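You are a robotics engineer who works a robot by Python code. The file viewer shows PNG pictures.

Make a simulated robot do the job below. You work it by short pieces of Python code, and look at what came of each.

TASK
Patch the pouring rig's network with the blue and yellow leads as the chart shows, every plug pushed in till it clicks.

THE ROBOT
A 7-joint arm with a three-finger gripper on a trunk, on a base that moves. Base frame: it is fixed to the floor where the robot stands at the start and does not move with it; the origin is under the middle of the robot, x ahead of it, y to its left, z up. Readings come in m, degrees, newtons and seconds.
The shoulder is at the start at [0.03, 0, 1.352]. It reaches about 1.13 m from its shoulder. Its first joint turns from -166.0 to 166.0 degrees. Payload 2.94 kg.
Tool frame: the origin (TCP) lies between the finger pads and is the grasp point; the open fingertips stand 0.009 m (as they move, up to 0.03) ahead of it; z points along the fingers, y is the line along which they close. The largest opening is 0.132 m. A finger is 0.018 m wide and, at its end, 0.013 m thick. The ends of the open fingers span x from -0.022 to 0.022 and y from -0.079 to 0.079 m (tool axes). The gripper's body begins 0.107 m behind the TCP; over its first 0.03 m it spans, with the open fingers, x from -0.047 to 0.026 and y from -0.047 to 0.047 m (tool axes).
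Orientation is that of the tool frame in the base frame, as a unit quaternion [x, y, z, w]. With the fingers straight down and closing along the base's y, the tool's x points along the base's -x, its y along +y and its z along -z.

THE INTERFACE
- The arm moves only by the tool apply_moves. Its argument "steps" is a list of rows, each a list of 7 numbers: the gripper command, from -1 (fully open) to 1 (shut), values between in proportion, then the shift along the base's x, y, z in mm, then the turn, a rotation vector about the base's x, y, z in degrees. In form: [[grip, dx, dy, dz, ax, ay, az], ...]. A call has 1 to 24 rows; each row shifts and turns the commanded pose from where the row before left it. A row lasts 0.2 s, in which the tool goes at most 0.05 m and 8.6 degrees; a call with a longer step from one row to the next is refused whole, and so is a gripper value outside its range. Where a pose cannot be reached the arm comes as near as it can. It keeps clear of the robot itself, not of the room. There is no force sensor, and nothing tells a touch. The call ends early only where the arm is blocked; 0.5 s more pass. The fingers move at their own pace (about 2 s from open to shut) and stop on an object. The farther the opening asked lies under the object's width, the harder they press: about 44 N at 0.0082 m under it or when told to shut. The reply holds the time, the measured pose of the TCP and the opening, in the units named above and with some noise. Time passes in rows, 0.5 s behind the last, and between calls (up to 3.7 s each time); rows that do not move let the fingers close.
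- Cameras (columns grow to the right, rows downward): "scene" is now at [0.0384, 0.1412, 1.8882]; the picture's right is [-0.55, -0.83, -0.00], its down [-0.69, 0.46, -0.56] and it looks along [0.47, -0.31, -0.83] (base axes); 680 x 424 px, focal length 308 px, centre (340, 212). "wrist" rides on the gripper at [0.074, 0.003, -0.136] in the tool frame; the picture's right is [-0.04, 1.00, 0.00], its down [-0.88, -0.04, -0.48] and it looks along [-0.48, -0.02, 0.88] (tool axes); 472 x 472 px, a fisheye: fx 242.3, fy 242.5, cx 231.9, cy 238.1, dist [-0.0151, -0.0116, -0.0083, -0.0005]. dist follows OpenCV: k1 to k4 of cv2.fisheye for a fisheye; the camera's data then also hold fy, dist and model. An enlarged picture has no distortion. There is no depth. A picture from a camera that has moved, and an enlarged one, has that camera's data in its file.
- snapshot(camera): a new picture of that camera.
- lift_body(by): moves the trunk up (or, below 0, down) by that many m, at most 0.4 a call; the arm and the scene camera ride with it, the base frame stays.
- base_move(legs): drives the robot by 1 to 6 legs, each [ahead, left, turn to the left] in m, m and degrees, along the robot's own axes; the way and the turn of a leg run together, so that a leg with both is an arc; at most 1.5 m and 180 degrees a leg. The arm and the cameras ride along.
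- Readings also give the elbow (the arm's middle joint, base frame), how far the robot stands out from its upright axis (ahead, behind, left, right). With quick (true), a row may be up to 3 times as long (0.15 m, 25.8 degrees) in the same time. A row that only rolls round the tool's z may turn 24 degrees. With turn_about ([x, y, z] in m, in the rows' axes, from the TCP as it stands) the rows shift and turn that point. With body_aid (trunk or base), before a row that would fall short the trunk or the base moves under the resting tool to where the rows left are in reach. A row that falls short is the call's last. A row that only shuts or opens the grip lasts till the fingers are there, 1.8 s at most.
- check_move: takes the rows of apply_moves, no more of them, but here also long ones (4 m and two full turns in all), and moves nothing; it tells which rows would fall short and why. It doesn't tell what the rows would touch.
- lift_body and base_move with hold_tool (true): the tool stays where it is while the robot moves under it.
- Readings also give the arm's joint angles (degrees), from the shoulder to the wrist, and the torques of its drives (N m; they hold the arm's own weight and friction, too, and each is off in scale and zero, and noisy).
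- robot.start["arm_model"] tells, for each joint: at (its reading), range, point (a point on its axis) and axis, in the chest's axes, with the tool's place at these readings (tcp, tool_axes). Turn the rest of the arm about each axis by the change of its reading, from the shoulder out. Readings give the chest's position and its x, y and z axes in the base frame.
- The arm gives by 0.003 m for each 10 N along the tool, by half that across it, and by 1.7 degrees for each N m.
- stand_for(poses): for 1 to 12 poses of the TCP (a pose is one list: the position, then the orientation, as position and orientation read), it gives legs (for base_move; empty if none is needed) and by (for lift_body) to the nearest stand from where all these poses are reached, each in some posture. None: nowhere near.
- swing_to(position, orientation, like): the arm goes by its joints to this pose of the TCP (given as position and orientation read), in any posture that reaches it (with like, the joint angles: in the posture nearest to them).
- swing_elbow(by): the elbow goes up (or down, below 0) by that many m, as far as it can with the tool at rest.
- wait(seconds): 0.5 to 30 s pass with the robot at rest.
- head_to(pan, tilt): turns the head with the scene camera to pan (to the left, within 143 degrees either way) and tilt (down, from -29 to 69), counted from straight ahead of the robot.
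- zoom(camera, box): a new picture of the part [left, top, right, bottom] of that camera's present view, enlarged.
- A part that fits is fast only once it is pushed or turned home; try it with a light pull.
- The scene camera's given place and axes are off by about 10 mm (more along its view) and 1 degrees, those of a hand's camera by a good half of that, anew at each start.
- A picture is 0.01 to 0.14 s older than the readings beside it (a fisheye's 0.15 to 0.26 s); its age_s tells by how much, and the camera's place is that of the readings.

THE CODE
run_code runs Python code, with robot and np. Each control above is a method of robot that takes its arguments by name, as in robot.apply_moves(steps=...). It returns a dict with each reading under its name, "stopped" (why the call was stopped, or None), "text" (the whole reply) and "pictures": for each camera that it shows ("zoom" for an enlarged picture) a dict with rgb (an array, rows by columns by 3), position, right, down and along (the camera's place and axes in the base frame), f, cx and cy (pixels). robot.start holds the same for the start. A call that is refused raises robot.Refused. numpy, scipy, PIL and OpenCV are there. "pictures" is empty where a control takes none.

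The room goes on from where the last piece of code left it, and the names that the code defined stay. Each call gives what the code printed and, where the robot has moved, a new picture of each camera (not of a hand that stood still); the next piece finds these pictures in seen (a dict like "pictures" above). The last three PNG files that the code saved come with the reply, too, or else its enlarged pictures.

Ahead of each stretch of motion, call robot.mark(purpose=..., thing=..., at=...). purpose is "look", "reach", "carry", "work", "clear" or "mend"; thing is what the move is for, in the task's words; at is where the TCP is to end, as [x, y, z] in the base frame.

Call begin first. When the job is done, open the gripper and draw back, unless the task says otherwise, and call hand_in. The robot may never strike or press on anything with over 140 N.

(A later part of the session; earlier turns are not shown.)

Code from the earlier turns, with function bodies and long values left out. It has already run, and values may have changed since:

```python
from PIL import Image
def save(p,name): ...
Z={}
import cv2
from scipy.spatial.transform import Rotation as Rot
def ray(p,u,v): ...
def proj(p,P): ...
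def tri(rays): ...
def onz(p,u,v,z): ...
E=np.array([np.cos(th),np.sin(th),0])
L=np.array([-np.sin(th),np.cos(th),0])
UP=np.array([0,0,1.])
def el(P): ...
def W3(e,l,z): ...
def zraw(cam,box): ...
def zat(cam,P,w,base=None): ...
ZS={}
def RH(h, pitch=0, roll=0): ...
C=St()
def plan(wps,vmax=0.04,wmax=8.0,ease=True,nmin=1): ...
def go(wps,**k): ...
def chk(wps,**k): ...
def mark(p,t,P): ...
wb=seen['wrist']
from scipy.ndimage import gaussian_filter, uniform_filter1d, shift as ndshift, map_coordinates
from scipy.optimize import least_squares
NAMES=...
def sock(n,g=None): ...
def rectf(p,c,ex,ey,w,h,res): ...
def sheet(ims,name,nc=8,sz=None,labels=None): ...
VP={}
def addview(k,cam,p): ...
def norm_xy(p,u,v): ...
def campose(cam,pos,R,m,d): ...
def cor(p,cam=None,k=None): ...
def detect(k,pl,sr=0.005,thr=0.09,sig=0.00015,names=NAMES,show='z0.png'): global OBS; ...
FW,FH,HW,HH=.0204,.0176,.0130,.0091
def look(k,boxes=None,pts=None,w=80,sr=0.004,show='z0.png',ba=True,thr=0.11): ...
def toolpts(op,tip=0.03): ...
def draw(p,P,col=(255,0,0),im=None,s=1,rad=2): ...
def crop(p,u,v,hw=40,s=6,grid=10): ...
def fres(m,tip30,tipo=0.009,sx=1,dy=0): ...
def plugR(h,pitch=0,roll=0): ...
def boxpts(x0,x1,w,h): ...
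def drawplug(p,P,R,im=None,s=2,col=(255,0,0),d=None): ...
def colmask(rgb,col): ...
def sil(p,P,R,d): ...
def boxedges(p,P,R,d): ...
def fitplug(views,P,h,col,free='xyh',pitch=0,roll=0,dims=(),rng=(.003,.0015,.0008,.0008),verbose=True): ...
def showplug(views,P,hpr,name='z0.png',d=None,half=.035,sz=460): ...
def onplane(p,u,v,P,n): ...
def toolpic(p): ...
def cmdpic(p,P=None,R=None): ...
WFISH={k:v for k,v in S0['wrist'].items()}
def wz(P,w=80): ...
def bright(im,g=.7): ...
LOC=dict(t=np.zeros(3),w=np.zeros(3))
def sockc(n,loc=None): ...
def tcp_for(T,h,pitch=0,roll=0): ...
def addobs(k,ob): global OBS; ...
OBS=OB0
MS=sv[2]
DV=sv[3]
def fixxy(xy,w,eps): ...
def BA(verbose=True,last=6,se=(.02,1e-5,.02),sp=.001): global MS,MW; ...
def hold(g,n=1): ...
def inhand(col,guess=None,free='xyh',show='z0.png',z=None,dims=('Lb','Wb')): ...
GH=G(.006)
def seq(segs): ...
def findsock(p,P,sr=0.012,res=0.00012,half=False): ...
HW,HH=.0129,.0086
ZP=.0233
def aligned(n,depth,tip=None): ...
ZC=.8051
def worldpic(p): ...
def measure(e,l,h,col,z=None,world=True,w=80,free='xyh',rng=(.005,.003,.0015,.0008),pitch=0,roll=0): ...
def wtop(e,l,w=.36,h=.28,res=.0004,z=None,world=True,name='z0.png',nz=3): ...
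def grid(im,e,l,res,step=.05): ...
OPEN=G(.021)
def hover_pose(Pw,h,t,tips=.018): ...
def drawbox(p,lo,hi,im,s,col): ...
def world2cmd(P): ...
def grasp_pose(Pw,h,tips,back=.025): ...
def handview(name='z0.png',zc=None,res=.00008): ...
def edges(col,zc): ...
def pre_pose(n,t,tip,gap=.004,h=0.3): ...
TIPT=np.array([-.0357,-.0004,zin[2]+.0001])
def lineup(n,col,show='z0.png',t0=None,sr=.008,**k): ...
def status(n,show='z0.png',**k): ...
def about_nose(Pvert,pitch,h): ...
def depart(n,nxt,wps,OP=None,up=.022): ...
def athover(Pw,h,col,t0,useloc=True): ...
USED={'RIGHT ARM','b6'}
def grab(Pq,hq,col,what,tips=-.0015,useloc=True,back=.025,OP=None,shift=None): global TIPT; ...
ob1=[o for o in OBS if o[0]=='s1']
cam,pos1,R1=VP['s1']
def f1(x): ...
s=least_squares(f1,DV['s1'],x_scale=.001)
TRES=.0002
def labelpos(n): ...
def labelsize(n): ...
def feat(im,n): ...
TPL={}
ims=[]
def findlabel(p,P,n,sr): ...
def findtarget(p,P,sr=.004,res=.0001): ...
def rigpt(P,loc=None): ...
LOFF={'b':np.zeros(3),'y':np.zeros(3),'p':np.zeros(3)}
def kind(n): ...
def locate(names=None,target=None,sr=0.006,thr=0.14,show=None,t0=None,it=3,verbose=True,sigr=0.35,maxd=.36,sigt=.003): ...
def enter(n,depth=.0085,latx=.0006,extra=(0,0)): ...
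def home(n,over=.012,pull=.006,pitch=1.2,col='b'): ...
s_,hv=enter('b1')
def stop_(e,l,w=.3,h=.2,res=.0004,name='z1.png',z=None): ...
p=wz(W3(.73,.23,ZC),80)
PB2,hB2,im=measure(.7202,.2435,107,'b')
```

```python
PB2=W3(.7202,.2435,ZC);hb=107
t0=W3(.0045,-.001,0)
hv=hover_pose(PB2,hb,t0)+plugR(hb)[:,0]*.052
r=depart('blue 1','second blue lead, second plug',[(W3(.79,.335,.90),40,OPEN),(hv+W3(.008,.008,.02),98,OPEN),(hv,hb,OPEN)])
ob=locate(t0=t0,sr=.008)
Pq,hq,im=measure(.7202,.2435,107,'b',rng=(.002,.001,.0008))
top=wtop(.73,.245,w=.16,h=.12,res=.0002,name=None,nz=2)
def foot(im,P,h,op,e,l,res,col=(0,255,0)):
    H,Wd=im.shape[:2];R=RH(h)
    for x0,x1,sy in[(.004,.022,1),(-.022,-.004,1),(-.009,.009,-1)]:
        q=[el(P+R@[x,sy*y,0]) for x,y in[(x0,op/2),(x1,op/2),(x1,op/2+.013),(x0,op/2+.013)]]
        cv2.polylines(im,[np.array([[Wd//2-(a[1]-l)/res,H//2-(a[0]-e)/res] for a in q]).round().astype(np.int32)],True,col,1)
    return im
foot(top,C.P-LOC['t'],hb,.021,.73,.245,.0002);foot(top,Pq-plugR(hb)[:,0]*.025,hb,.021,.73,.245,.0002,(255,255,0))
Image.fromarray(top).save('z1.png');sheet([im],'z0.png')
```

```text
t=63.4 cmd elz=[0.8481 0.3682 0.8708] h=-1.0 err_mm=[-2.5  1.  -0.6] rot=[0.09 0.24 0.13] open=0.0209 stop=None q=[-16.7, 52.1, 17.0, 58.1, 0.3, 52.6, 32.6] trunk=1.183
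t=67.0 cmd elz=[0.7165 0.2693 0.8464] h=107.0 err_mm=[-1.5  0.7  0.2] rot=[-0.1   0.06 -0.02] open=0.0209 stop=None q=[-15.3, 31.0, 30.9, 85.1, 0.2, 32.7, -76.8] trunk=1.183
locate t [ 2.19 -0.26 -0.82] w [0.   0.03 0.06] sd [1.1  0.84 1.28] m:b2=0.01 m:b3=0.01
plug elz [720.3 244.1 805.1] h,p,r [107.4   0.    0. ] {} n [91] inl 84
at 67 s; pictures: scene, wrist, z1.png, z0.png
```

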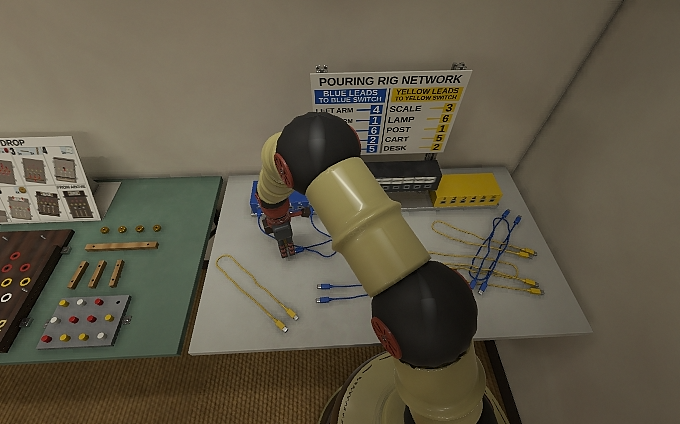

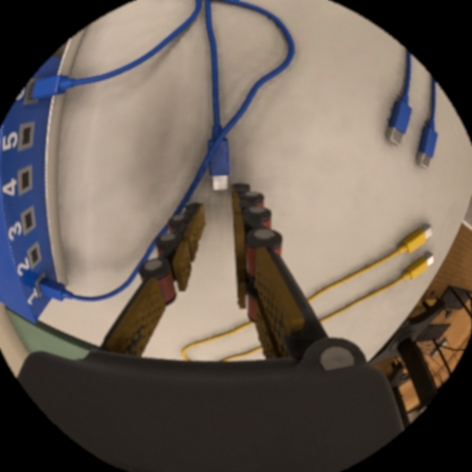

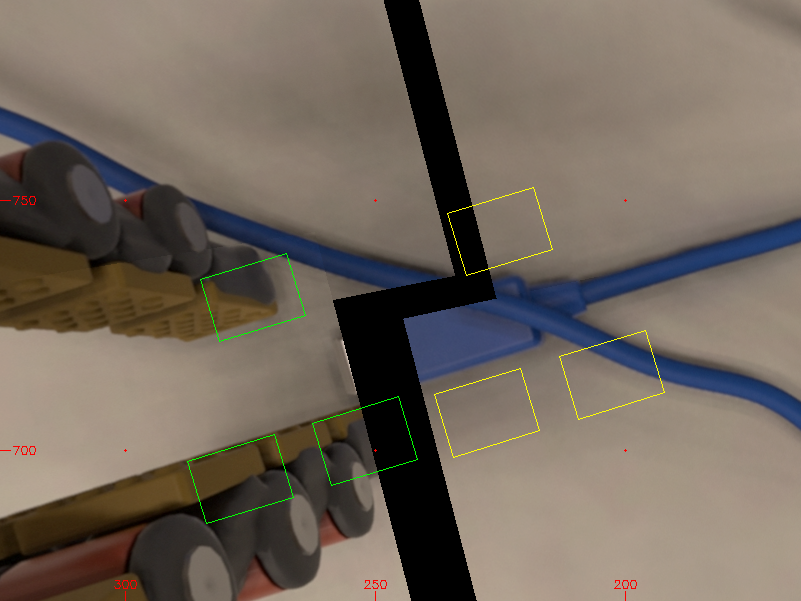

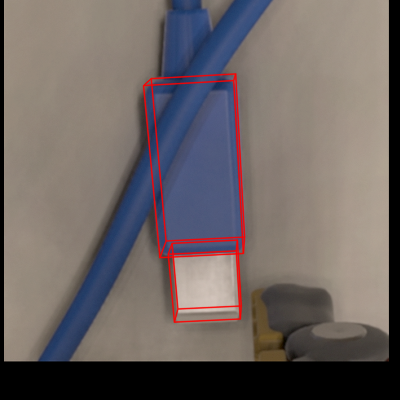

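```python
hg=hq[0]
gp=grasp_pose(Pq,hg,.001);ax=plugR(hg)
mark('reach','second blue lead, second plug',gp)
r=go([(gp+ax[:,0]*.056+ax[:,1]*.002+UP*.004,hg,OPEN),(gp+ax[:,0]*.046+ax[:,1]*.001,hg,OPEN),(gp-ax[:,0]*.002,hg,OPEN)],vmax=.011)
Pq2,hq2=athover(Pq,hg,'b',LOC['t'])
```

```text
t=68.9 cmd elz=[0.7306 0.2181 0.8286] h=107.4 err_mm=[-1.5  1.8  0.3] rot=[ 0.16  0.05 -0.11] open=0.0207 stop=None q=[-10.2, 31.4, 32.3, 85.8, 0.3, 30.2, -82.3] trunk=1.183
locate t [ 3.95 -2.71 -0.26] w [ 0.17 -0.01 -0.25] sd [0.88 0.33 1.07] m:b2=0.01 m:b3=0.04 m:b4=0.00 m:b5=0.02
plug elz [719.6 243.9 805.1] h,p,r [107.2   0.    0. ] {} n [105] inl 96
plug in tool [-24.2  -0.4  23.7]
at 69 s; pictures: scene, wrist, z0.png
```

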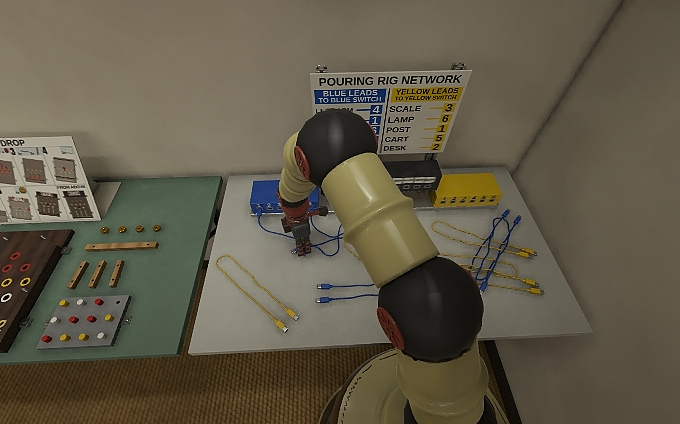

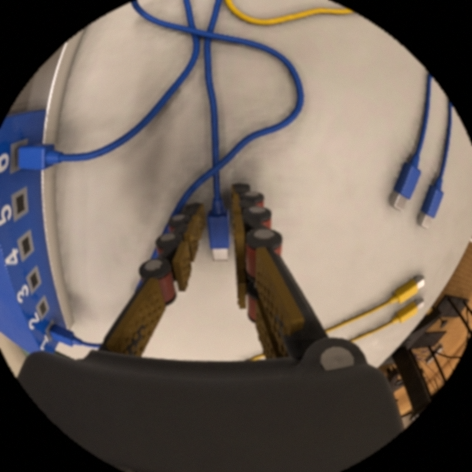

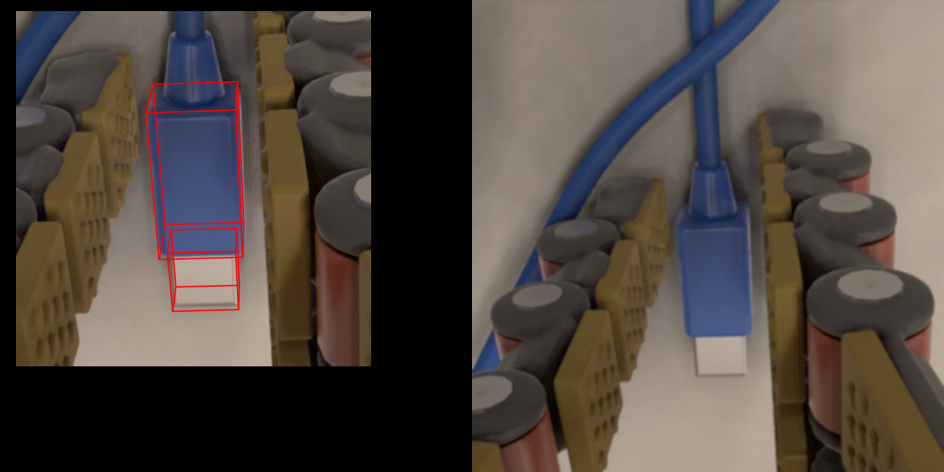

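```python
def grab(Pq,hq,col,what,tips=-.0017,useloc=True,back=.025,OP=None,shift=None):
    global TIPT
    OP=OP or C.g
    hg=hq[0]+(np.degrees(LOC['w'][2]) if useloc else 0);hg+=360*round((C.h-hg)/360)
    gp=grasp_pose(Pq,hg,tips,back)
    if shift is not None: gp=gp+shift
    wps=[(gp,hg,OP)]
    if C.P[2]-gp[2]>.012:
        mid=gp.copy();mid[2]=(gp[2]+C.P[2])/2+.003;wps=[(mid,hg,OP)]+wps
    mark('reach',what,gp)
    r=seq([('go',wps,dict(vmax=.007)),('grip',GH)]);print(r['joint torques'])
    z=ZP+max(tips,0)
    if useloc:
        ob=locate(sr=.01)
        zin=(C.R.T@(world2cmd(Pq)-C.P));print('plug in tool by sockets',zin*1000)
        if tips>0 and ob and LOC['sd'][2]<.8: z=zin[2]
    xf,ys,xt,ym=edges(col,z+.0001)
    TIPT=np.array([xf-.0116,-.0004,z+.0001]);print('TIPT',TIPT*1000)
    return handview('z1.png',zc=z)[0]
def lineup(n,col,show='z0.png',t0=None,sr=.008,**k):
    ob=locate(target=n,t0=t0,sr=sr,show='z2.png',**k)
    s_=C.R.T@(sockc(n)-C.P);xf,ys,xt,ym=edges(col,TIPT[2])
    print('socket in tool',np.round(s_*1000,2),' miss (ahead, left, up) mm',np.round(el(C.R@(s_-TIPT))*1000,2))
    handview(show,zc=TIPT[2]);return s_
i0=grab(Pq2,hq2,'b','second blue lead, second plug')
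t0=W3(.0025,-.001,-.0004)
pre=pre_pose('HEAD',t0,TIPT,h=-.4,gap=.005)
mark('carry','second blue lead to HEAD',pre)
r=go([(C.P+W3(-.003,.004,.03),105,GH),(W3(.715,.15,.93),60,GH),(W3(.745,.05,pre[2]+.002),12,GH),(pre+W3(-.035,0,0),-.4,GH),(pre,-.4,GH)])
s_=lineup('HEAD','b',t0=t0)
```

```text
t=70.2 cmd elz=[0.731  0.2174 0.8265] h=107.0 err_mm=[-1.5  1.8  3.2] rot=[ 0.    0.   -0.01] open=0.0149 stop=None q=[-10.2, 31.6, 32.3, 85.6, 0.2, 30.2, -81.8] trunk=1.1824
[0.65, -25.85, -18.5, -6.03, -0.06, 0.34, 0.01]
locate t [ 2.   -0.71 -1.5 ] w [ 0.17  0.02 -0.2 ] sd [1.06 0.56 1.19] m:b2=0.01 m:b3=0.03 m:b4=0.02
plug in tool by sockets [-27.4796   1.3161  22.8423]
held: front x -27.53  side y -7.15 -7.18  nose end x -38.18 nose side y -5.25
TIPT [-39.1331  -0.4     23.4   ]
t=74.1 cmd elz=[0.8311 0.0407 0.9604] h=-0.4 err_mm=[-2.6  2.4  1.5] rot=[-0.11 -0.01  0.09] open=0.0149 stop=None q=[8.4, 26.3, 25.3, 82.2, 0.0, 45.9, 7.0] trunk=1.1819
locate t [ 4.16 -2.67  0.09] w [-0.09 -0.49 -0.49] sd [0.11 0.1  0.11] l:b3=0.19 m:b4=0.15 l:b4=0.19 m:b5=0.19 l:b5=0.17 l:b6=0.18 m:LEFT=0.08 l:LEFT=0.18 m:HEAD=0.12 m:STOP=0.02 m:SCAL=0.13 l:SCAL=0.17 m:LAMP=0.10 l:LAMP=0.21 m:POST=0.12 m:CART=0.10
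held: front x -27.45  side y -7.10 -7.09  nose end x -38.85 nose side y -5.90
socket in tool [-46.01  -2.42  22.56]  miss (ahead, left, up) mm [ 6.87 -2.06  0.84]
at 74 s; pictures: scene, wrist, z1.png, z2.png, z0.png
```

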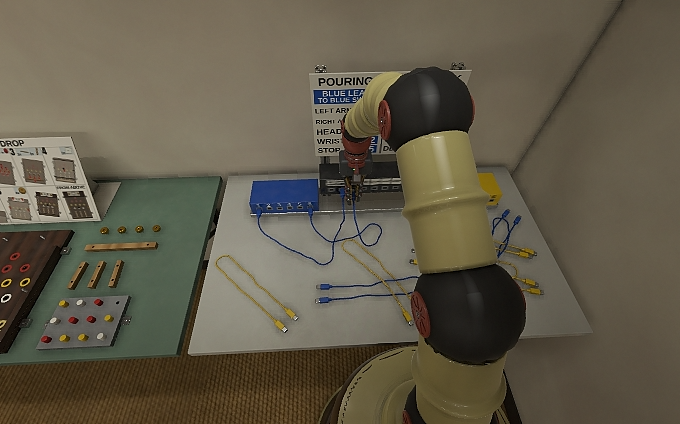

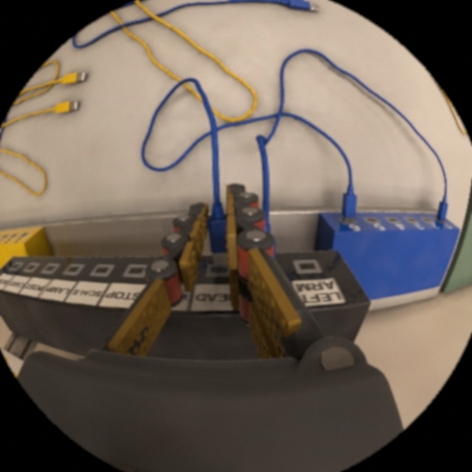

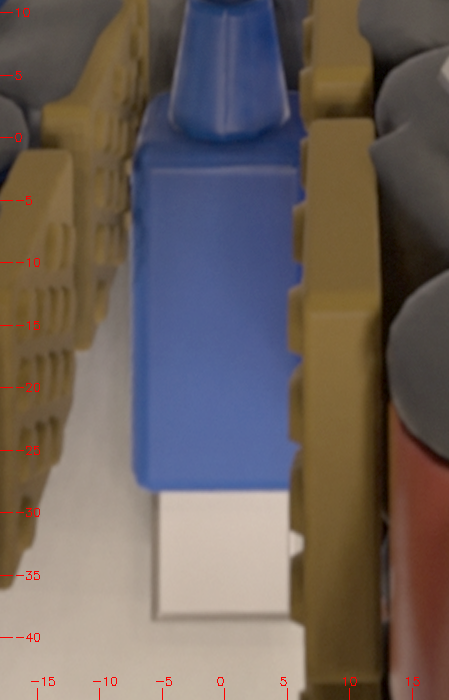

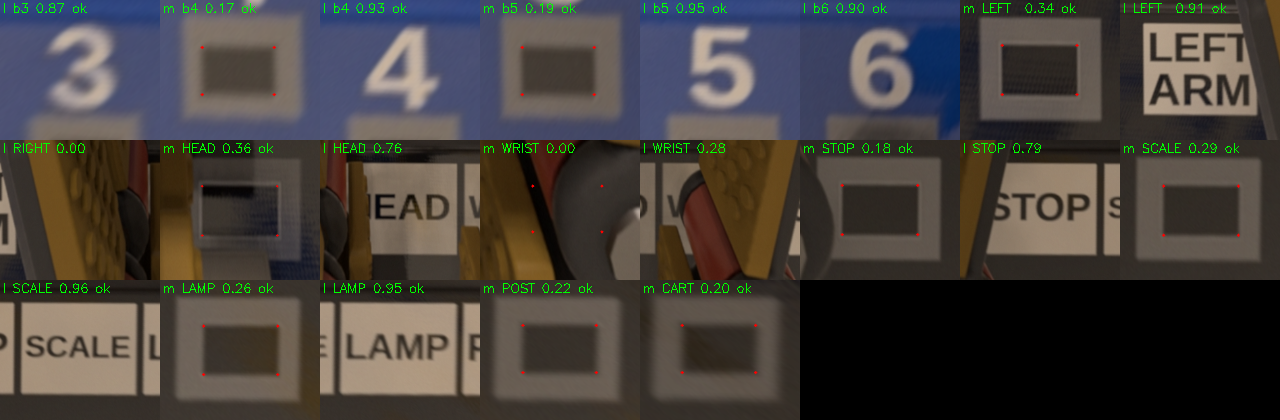

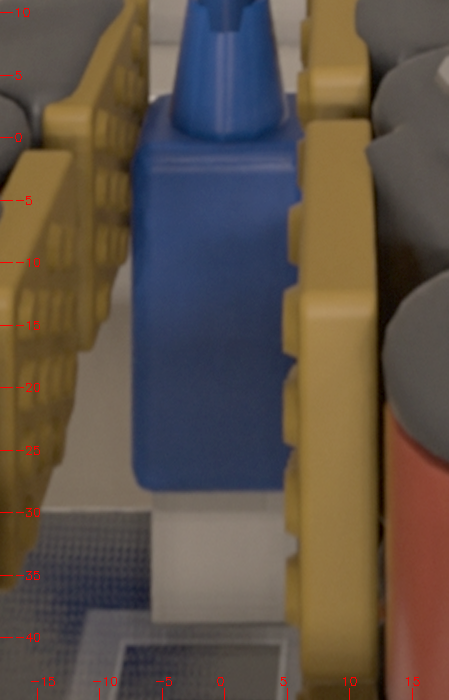

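```python
s_,hv=enter('HEAD')
if s_[0]-TIPT[0]>.0028: home('HEAD')
```

```text
t=75.7 cmd elz=[0.8464 0.0382 0.9612] h=-0.5 err_mm=[-4.4  2.  -0.8] rot=[-0.16  0.33  0.38] open=0.0149 stop=None q=[8.8, 28.7, 24.3, 79.4, 0.1, 47.8, 6.4] trunk=1.1828
[2.04, -31.3, -26.58, -14.29, -0.52, -2.21, 0.13]
locate t [ 5.91 -2.73 -0.18] w [-0.12 -0.6  -0.75] sd [0.1  0.1  0.08] m:b4=0.15 l:b4=0.22 m:b5=0.16 l:b5=0.13 l:b6=0.17 m:LEFT=0.10 l:LEFT=0.13 m:STOP=0.04 l:STOP=0.14 m:SCAL=0.12 l:SCAL=0.11 m:LAMP=0.11 l:LAMP=0.16 m:POST=0.09 m:CART=0.06
socket in tool [-32.46  -0.09  23.75] nose depth mm 6.68
t=76.9 cmd elz=[0.8601 0.0387 0.9607] h=-0.5 err_mm=[-15.3   2.7  -1.4] rot=[-0.11  2.11  0.15] open=0.0153 stop=None q=[8.8, 30.6, 23.7, 77.6, -0.1, 49.1, 6.8] trunk=1.1831
locate t [14.34 -2.89  0.49] w [ 0.27 -2.14 -0.36] sd [0.11 0.1  0.08] m:b4=0.08 l:b4=0.29 m:b5=0.12 l:b5=0.20 m:LEFT=0.07 l:LEFT=0.21 m:STOP=0.01 l:STOP=0.24 m:SCAL=0.09 m:LAMP=0.10 m:POST=0.08 m:CART=0.08
socket in tool [-27.4   -0.29  22.92] nose depth mm 11.73
t=78.0 cmd elz=[0.8425 0.0387 0.9612] h=-0.5 err_mm=[ 2.2  0.4 -0.7] rot=[ 0.27 -0.31  0.15] open=0.0153 stop=None q=[8.8, 28.9, 22.5, 81.8, 0.2, 46.1, 6.4] trunk=1.1825
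locate t [-3.12 -2.31  1.6 ] w [-0.35 -0.03 -0.61] sd [0.1  0.1  0.09] m:b4=0.12 l:b4=0.26 m:b5=0.16 l:b5=0.17 l:b6=0.20 m:LEFT=0.12 l:LEFT=0.13 m:STOP=0.09 l:STOP=0.18 m:SCAL=0.12 l:SCAL=0.13 m:LAMP=0.14 l:LAMP=0.20 m:POST=0.09 m:CART=0.08
socket in tool [-27.08  -0.21  22.24] nose depth mm 12.05
wrist torques push [-0.56, -8.51] pull [0.09, 1.89]
at 78 s; pictures: scene, wrist, z0.png
```

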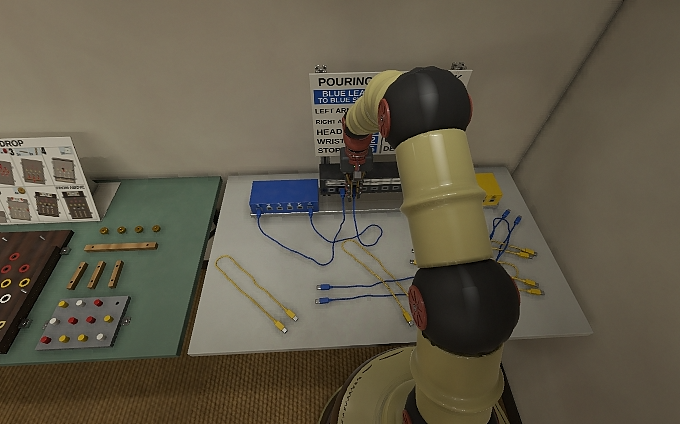

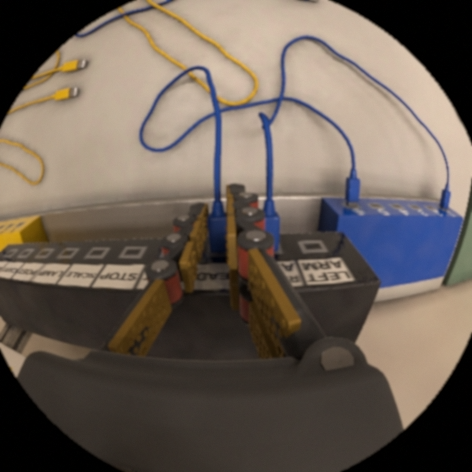

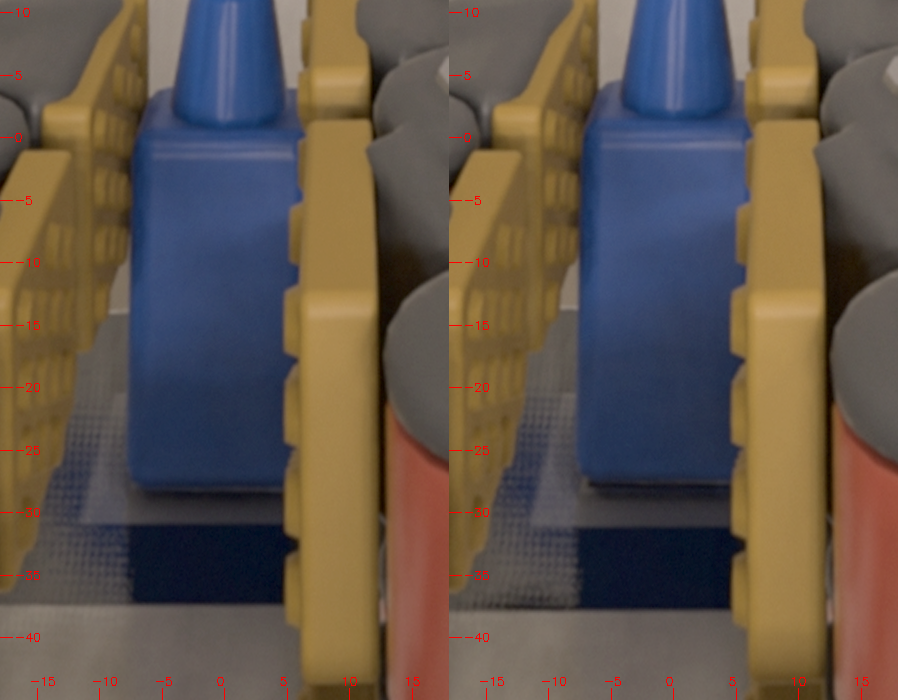

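```python
zr=cor(Z['l3'],k='none');w1=cor(wb,k=1)
im=rectf(zr,W3(.65,-.35,ZC),-L,-E,.6,.5,.0006)[0];Image.fromarray(grid(bright(im),.65,-.35,.0006)).save('z0.png')
im=rectf(w1,W3(.65,-.35,ZC),-L,-E,.6,.5,.0006)[0];Image.fromarray(grid(bright(im,.9),.65,-.35,.0006)).save('z1.png')
```

```text
at 78 s; pictures: z0.png, z1.png
```

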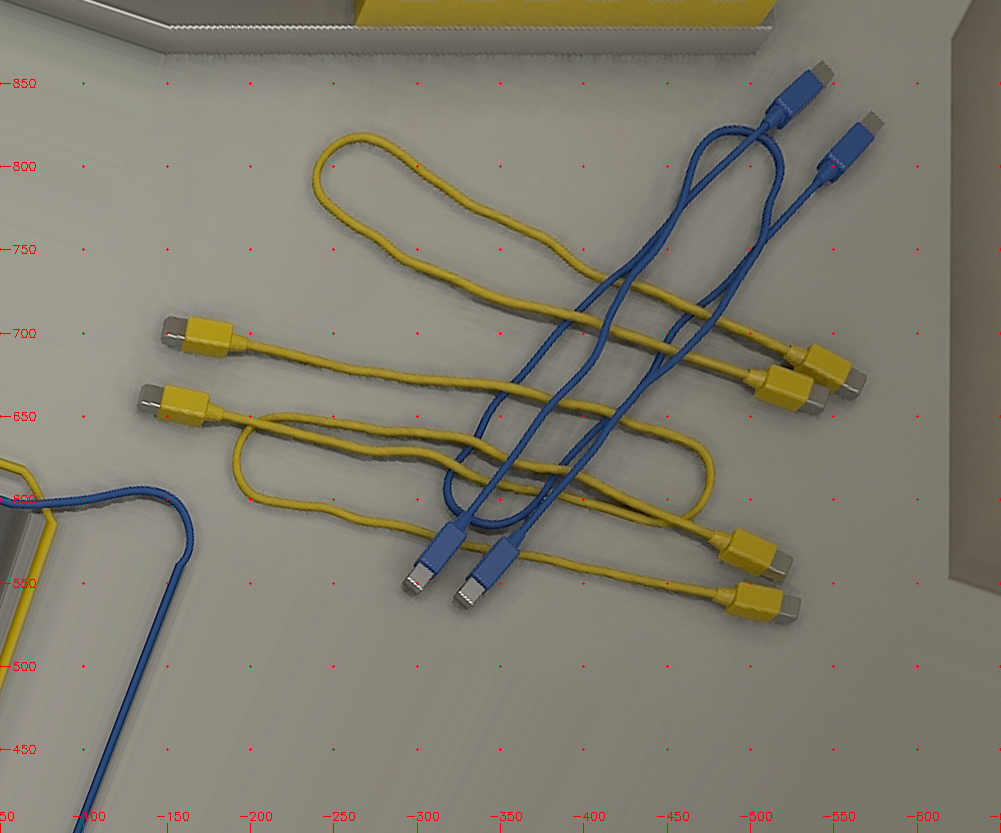

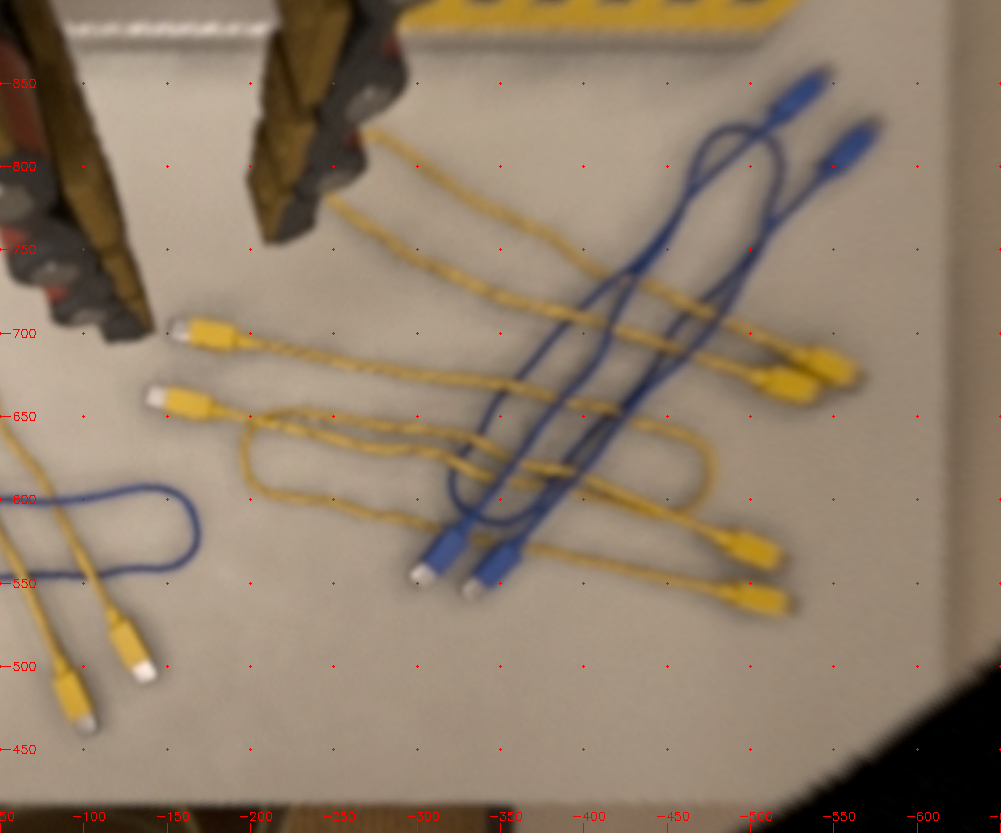

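```python
stop_(.62,.2,.7,.44,.0007,name='z0.png')
zs=cor(Z['l2'],k='none')
im=rectf(w1,W3(.58,-.02,ZC),-L,-E,.45,.3,.0006)[0];im2=rectf(zs,W3(.58,-.02,ZC),-L,-E,.45,.3,.0006)[0]
sheet([grid(bright(im,.9),.58,-.02,.0006),grid(bright(im2,.7),.58,-.02,.0006)],'z1.png',nc=1)
print(el(np.array(C.r['chest position'])+[.0287,.003,0]))
```

```text
[ 0.2055 -0.0277  1.1825]
at 78 s; pictures: z0.png, z1.png
```

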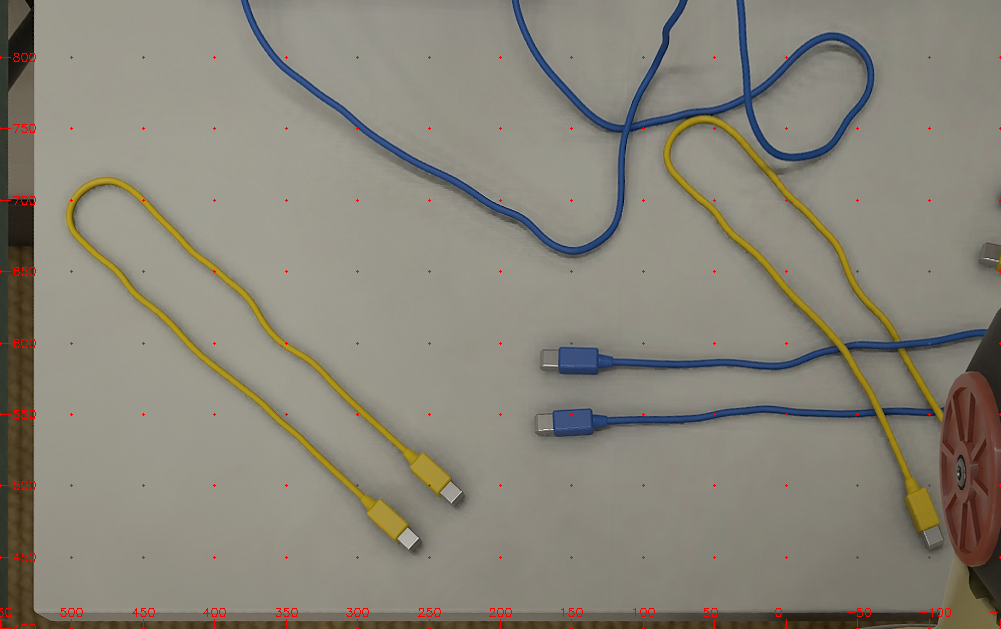

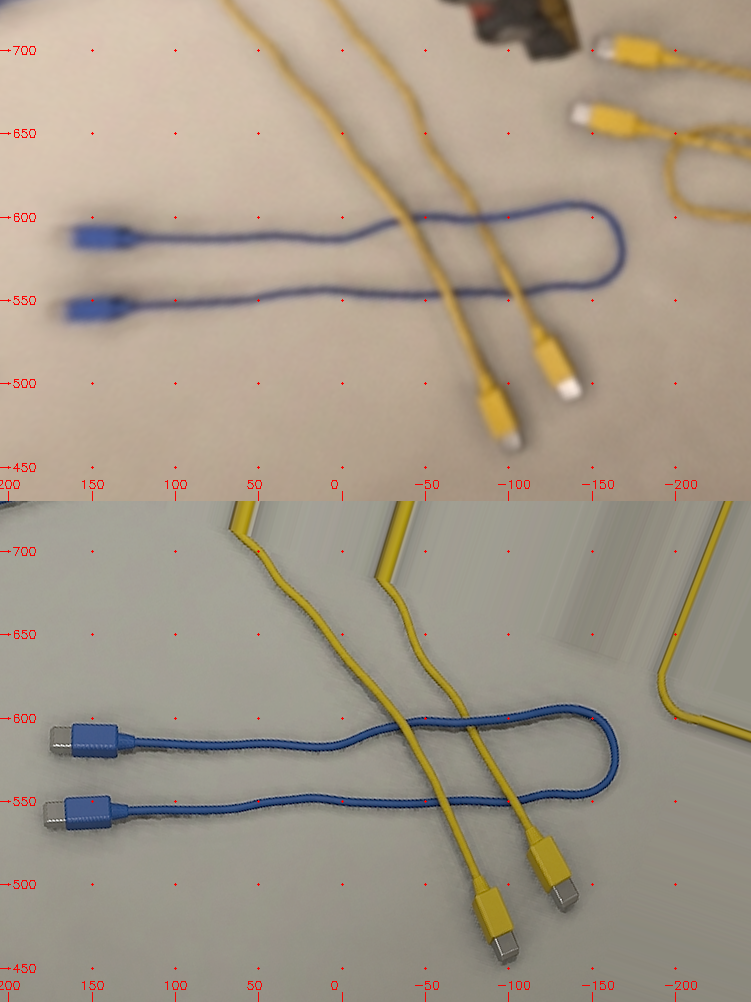

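```python
def test(e,l,h,pitch=0,roll=0):
    P=W3(e,l,ZC+ZP)-plugR(h)[:,0]*.025
    mid=(C.P+P)/2;mid[2]=.97
    rows,Q=plan([(mid,h/2,OPEN,0,0),(P+UP*.04,h,OPEN,pitch,roll),(P,h,OPEN,pitch,roll)])
    idx=np.unique(np.linspace(0,len(Q)-1,24).round().astype(int));rows=[];Pp=C.P;R=C.R
    for q in Q[idx]:
        Rn=RH(q[3],q[5],q[6]);rows.append([float(q[4])]+[float(x) for x in (q[:3]-Pp)*1000]+[float(x) for x in np.degrees(Rot.from_matrix(Rn@R.T).as_rotvec())]);Pp=q[:3];R=Rn
    r=robot.check_move(steps=rows);print((e,l,h,pitch,roll),r['text'][:420])
for a in [(.551,-.338,143),(.551,-.338,143,0,3),(.551,-.338,143,0,-3),(.551,-.338,-217),(.551,-.338,143,-10,0),(.551,-.338,143,-10,5),(.551,-.338,143,-10,-5),(.47,-.099,-156),(.50,-.132,-152),(.468,.27,-135),(.50,.24,-135),(.50,.24,-135,0,3),(.50,.24,-135,0,-3)]: test(*a)
```

```text
(0.551, -0.338, 143, 0, 0) would fall short: row 19 (row 19: joint 7 at its end (1 is at the shoulder); short by 0.035 m and 7.0 degrees; the last pose is in reach with the trunk moved by 0.05 m; with body_aid the robot looks for a place from which the rows are in reach)
(0.551, -0.338, 143, 0, 3) every row is in reach
(0.551, -0.338, 143, 0, -3) would fall short: row 18, 19 (row 18: joint 7 at its end (1 is at the shoulder); short by 0.015 m and 4.0 degrees; another posture of the arm reaches the last pose; with body_aid the robot looks for a place from which the rows are in reach)
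(0.551, -0.338, -217, 0, 0) every row is in reach
(0.551, -0.338, 143, -10, 0) would fall short: row 20 (row 20: joint 7 at its end (1 is at the shoulder); short by 0.038 m and 2.0 degrees; another posture of the arm reaches the last pose; with body_aid the robot looks for a place from which the rows are in reach)
(0.551, -0.338, 143, -10, 5) every row is in reach
(0.551, -0.338, 143, -10, -5) would fall short: row 18, 19 (row 18: joint 7 at its end (1 is at the shoulder); short by 0.018 m and 5.0 degrees; another posture of the arm reaches the last pose; with body_aid the robot looks for a place from which the rows are in reach)
(0.47, -0.099, -156, 0, 0) every row is in reach
(0.5, -0.132, -152, 0, 0) every row is in reach
(0.468, 0.27, -135, 0, 0) would fall short: row 18 (row 18: joint 7 at its end (1 is at the shoulder); short by 0.033 m and 6.0 degrees; another posture of the arm reaches the last pose; with body_aid the robot looks for a place from which the rows are in reach)
(0.5, 0.24, -135, 0, 0) every row is in reach
(0.5, 0.24, -135, 0, 3) would fall short: row 18 (row 18: joint 7 at its end (1 is at the shoulder); short by 0.033 m and 7.0 degrees; another posture of the arm reaches the last pose; with body_aid the robot looks for a place from which the rows are in reach)
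(0.5, 0.24, -135, 0, -3) every row is in reach
at 78 s; pictures: scene, wrist
```

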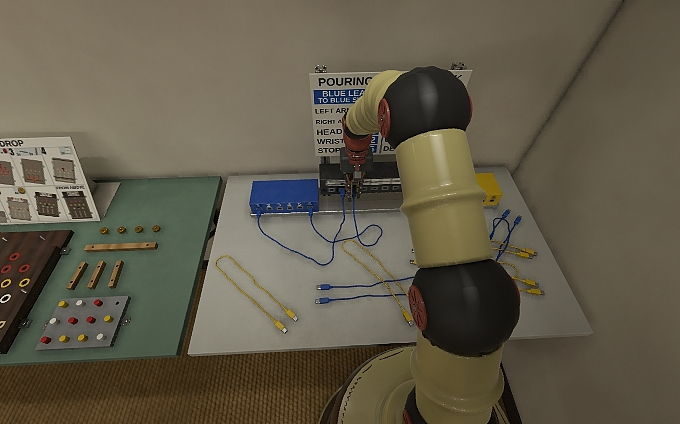

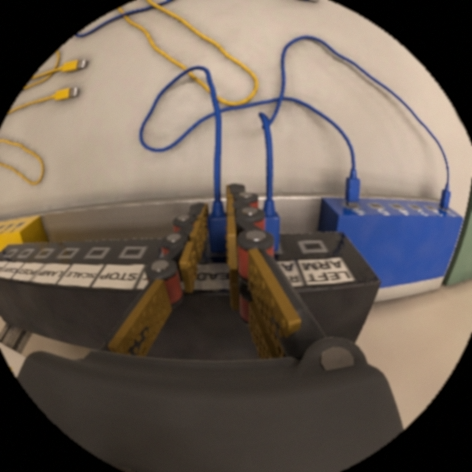

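```python
PE2=W3(.551,-.338,ZC+.0005)
t0=W3(.002,.000,0)
Tt=PE2+t0-plugR(143)[:,0]*.025;Tt[2]=ZC-.0062+.027
hv=tcp_for(Tt,143,0,4.5)
wps=[(W3(.77,-.07,.995),35,OPEN,0,0),(W3(.63,-.30,.925),115,OPEN,0,3.5),(hv,143,OPEN,0,4.5)]
chk([(C.P+W3(-.004,0,.022),C.h,OPEN)]+wps+[(hv-UP*.022,145,OPEN,0,4.5)])
r=depart('HEAD','third blue lead, first plug',wps)
LOC['t']=t0;LOC['w']=np.zeros(3)
p=worldpic(wz(PE2+t0-plugR(143)[:,0]*.015,110));save(p,'z0.png')
sbb=robot.snapshot(camera='scene')['pictures']['scene'];ps=cor(zat('scene',PE2,60,cor(sbb,'scene',k='s1')),k='s1');save(ps,'z1.png')
```

```text
21 rows: every row is in reach
t=79.2 cmd elz=[0.8425 0.0387 0.9612] h=-0.5 err_mm=[-2.   1.6  0.7] rot=[0.2  0.26 0.26] open=0.0208 stop=None q=[8.9, 29.1, 22.4, 81.6, 0.3, 46.7, 6.3] trunk=1.1827
t=84.4 cmd elz=[ 0.5744 -0.3512  0.8555] h=143.0 err_mm=[-2.5  0.5 -0. ] rot=[0.07 0.2  0.19] open=0.0208 stop=None q=[53.2, 20.0, 35.0, 101.4, -11.0, 23.8, -171.2] trunk=1.1824
at 84 s; pictures: scene, wrist, z0.png, z1.png
```

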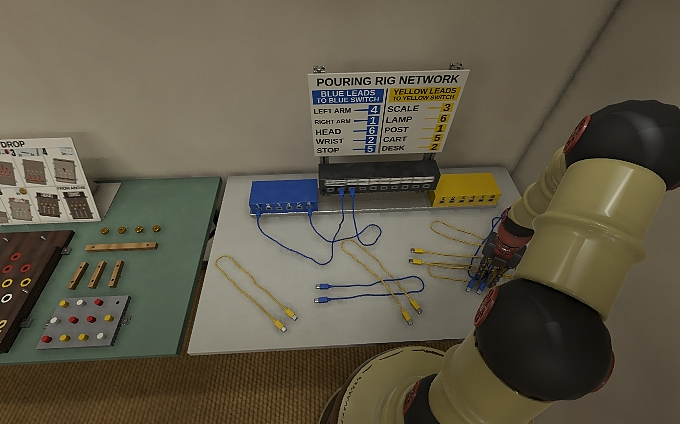

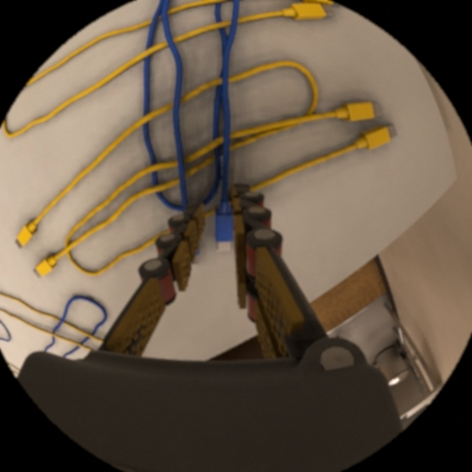

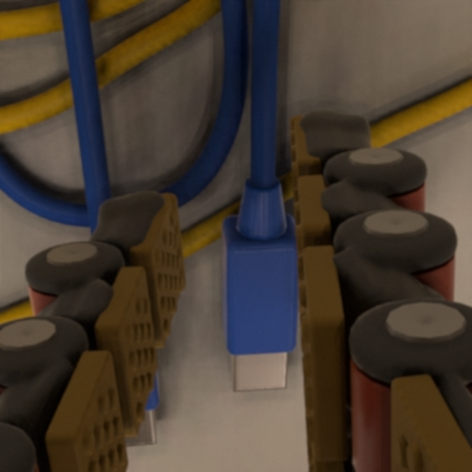

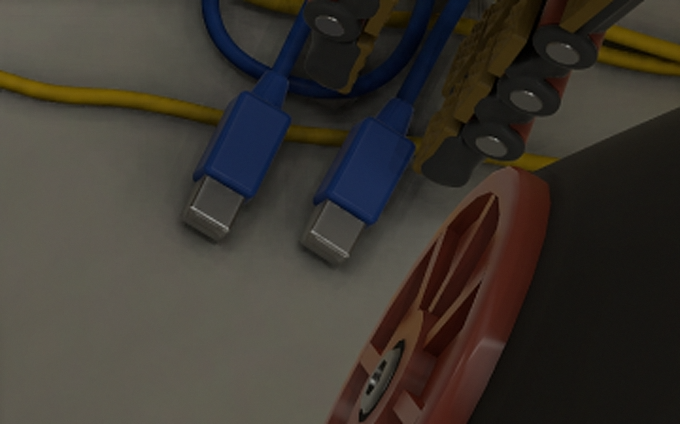

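```python
pw_=wz(PE2+t0-plugR(143)[:,0]*.012,80)
def scenecmd(P,w=50,shift=np.zeros(3)):
    sbb=robot.snapshot(camera='scene')['pictures']['scene'];q=cor(zat('scene',P,w,cor(sbb,'scene',k='s1')),k='s1');q['position']=q['position']+shift;return q
def tips_cmd(op): return np.array([[-.009,-op/2,.0293],[-.022,op/2,.0293],[.009,-op/2,.0293],[.022,op/2,.0293]])@C.R.T+C.P
ps=scenecmd(PE2+UP*.015,45,t0)
im=cv2.resize(bright(ps['rgb'],.5),None,fx=2,fy=2,interpolation=cv2.INTER_CUBIC);draw(ps,tips_cmd(.0208),im=im,s=2);Image.fromarray(im).save('z0.png');print(proj(ps,tips_cmd(.0208))*2)
```

```text
[[650.4146 229.0285]
 [815.257  429.4928]
 [708.2786  94.5721]
 [953.1944  95.6072]]
at 84 s; pictures: z0.png
```

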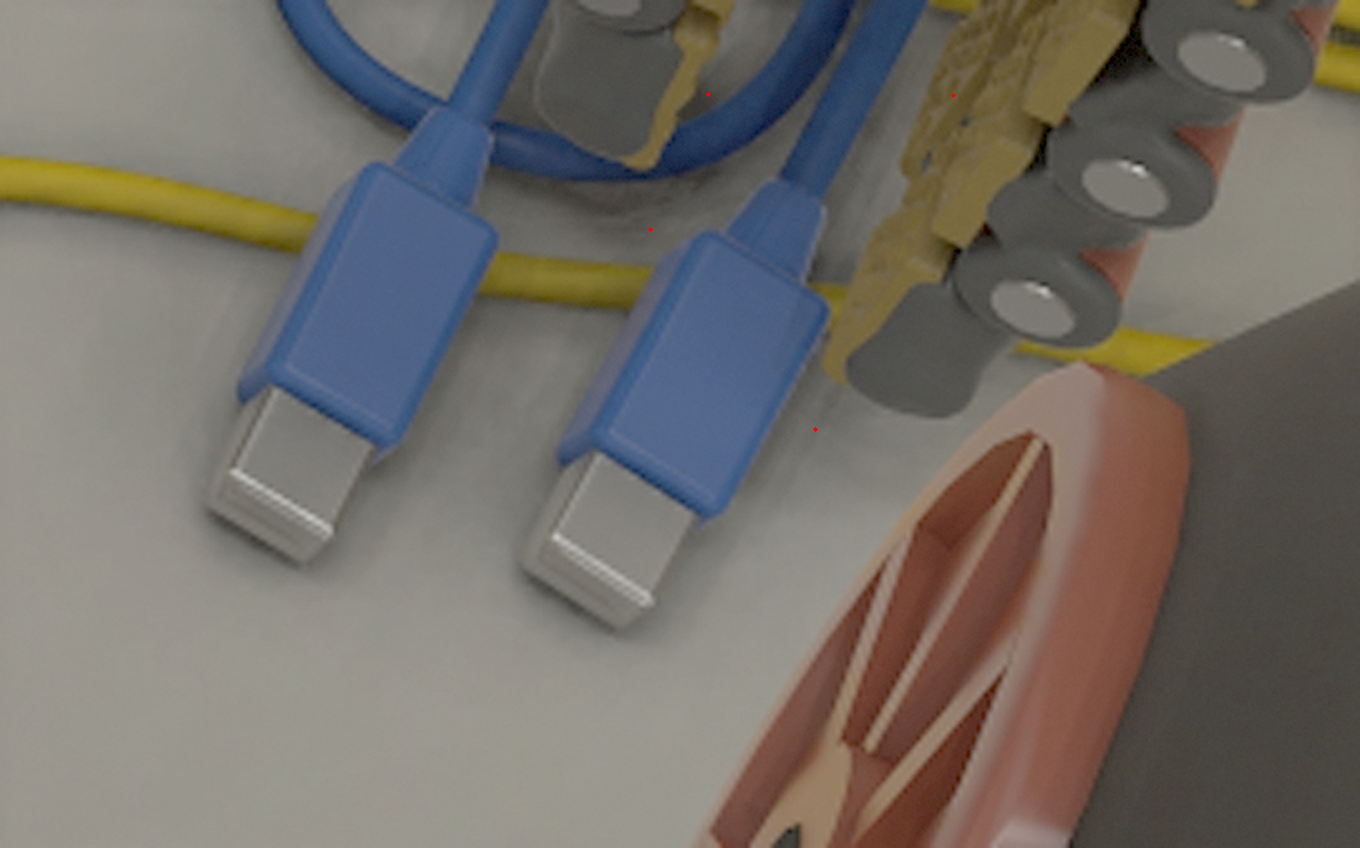

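```python
def regscene(ps,duv,s=2):
    q=dict(ps);d=(C.P-ps['position'])@ps['along'];q['position']=ps['position']-(duv[0]*ps['right']+duv[1]*ps['down'])/s/ps['f']*d;return q
psr=regscene(ps,(3.5,-54.5));print(el(psr['position']-ps['position'])*1000)
P0,_=tri([ray(psr,655/2,483/2),ray(cmdpic(WFISH),*proj(cmdpic(WFISH),onz(p,262,353,.812)+t0)[0])]);print(el(P0),_)
PQ,hQ,dQ=fitplug([pw_,psr],P0-UP*.006,143,'b',free='xyzhpr',pitch=-10,rng=(.003,.002,.001,.0008))
sheet(showplug([pw_,psr],PQ,hQ,None),'z0.png')
print('in tool',C.R.T@(PQ-C.P)*1000)
# scene camera against the rig now
for n in('POST','y3'):
    q=scenecmd(sock(n),60);Q,mn,me,vis=findsock(q,sock(n),sr=.006);print(n,el(Q-sock(n))*1000,mn)
```

```text
[-4.329   0.5659 -3.2945]
[ 0.5452 -0.3358  0.8112] [np.float64(0.00011023076693332023), np.float64(0.00011023076693328044)]
plug elz [ 546.  -336.4  806.8] h,p,r [140.4  -8.6  -0.2] {} n [106, 64] inl 117
in tool [-31.5742   1.4424  48.991 ]
POST [-0.     -0.0182 -0.0598] 0.3328440800023978
y3 [ 0.     -0.1844 -0.4208] 0.27230290080326225
at 84 s; pictures: z0.png
```

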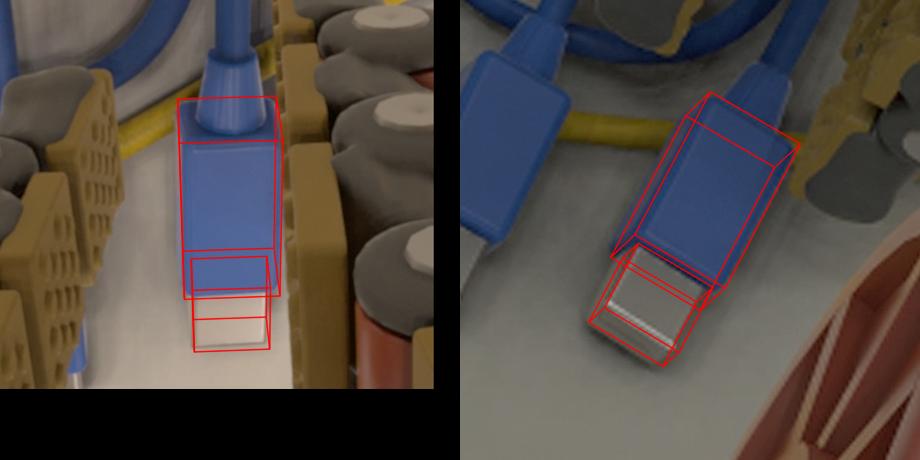

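```python
hg=140.4;ax=plugR(hg)
Tt=PQ-ax[:,0]*.0255+ax[:,1]*.0008;Tt[2]=.8064
gp=tcp_for(Tt,hg,0,4.);Tm=Tt+UP*.013
mark('reach','third blue lead, first plug',gp)
r=seq([('go',[(tcp_for(Tm,hg,0,4),hg,OPEN,0,4.),(gp,hg,OPEN,0,4.)],dict(vmax=.007)),('grip',GH)]);print(r['joint torques'])
pw_=wz(PQ-ax[:,0]*.012,80)
ps=scenecmd(PQ+UP*.008,40,np.zeros(3));ps['position']=ps['position']+W3(-.0023,.0006,-.0033)
im=cv2.resize(bright(ps['rgb'],.5),None,fx=2,fy=2,interpolation=cv2.INTER_CUBIC);draw(ps,tips_cmd(r['opening']),im=im,s=2);Image.fromarray(im).save('z0.png');print(proj(ps,tips_cmd(r['opening']))*2)
hv,_=handview('z1.png',zc=.0295)
```

```text
t=86.7 cmd elz=[ 0.5664 -0.3517  0.836 ] h=140.4 err_mm=[-2.8  1.4  1. ] rot=[0.05 0.22 0.23] open=0.0149 stop=None q=[54.0, 21.3, 36.3, 101.1, -11.2, 21.7, -169.0] trunk=1.1824
[0.31, -23.68, -19.52, -6.49, 0.01, 0.14, 0.03]
[[655.8453 255.4063]
 [757.5797 439.1356]
 [724.6851 117.9145]
 [923.6076  99.0531]]
at 87 s; pictures: scene, wrist, z0.png, z1.png
```

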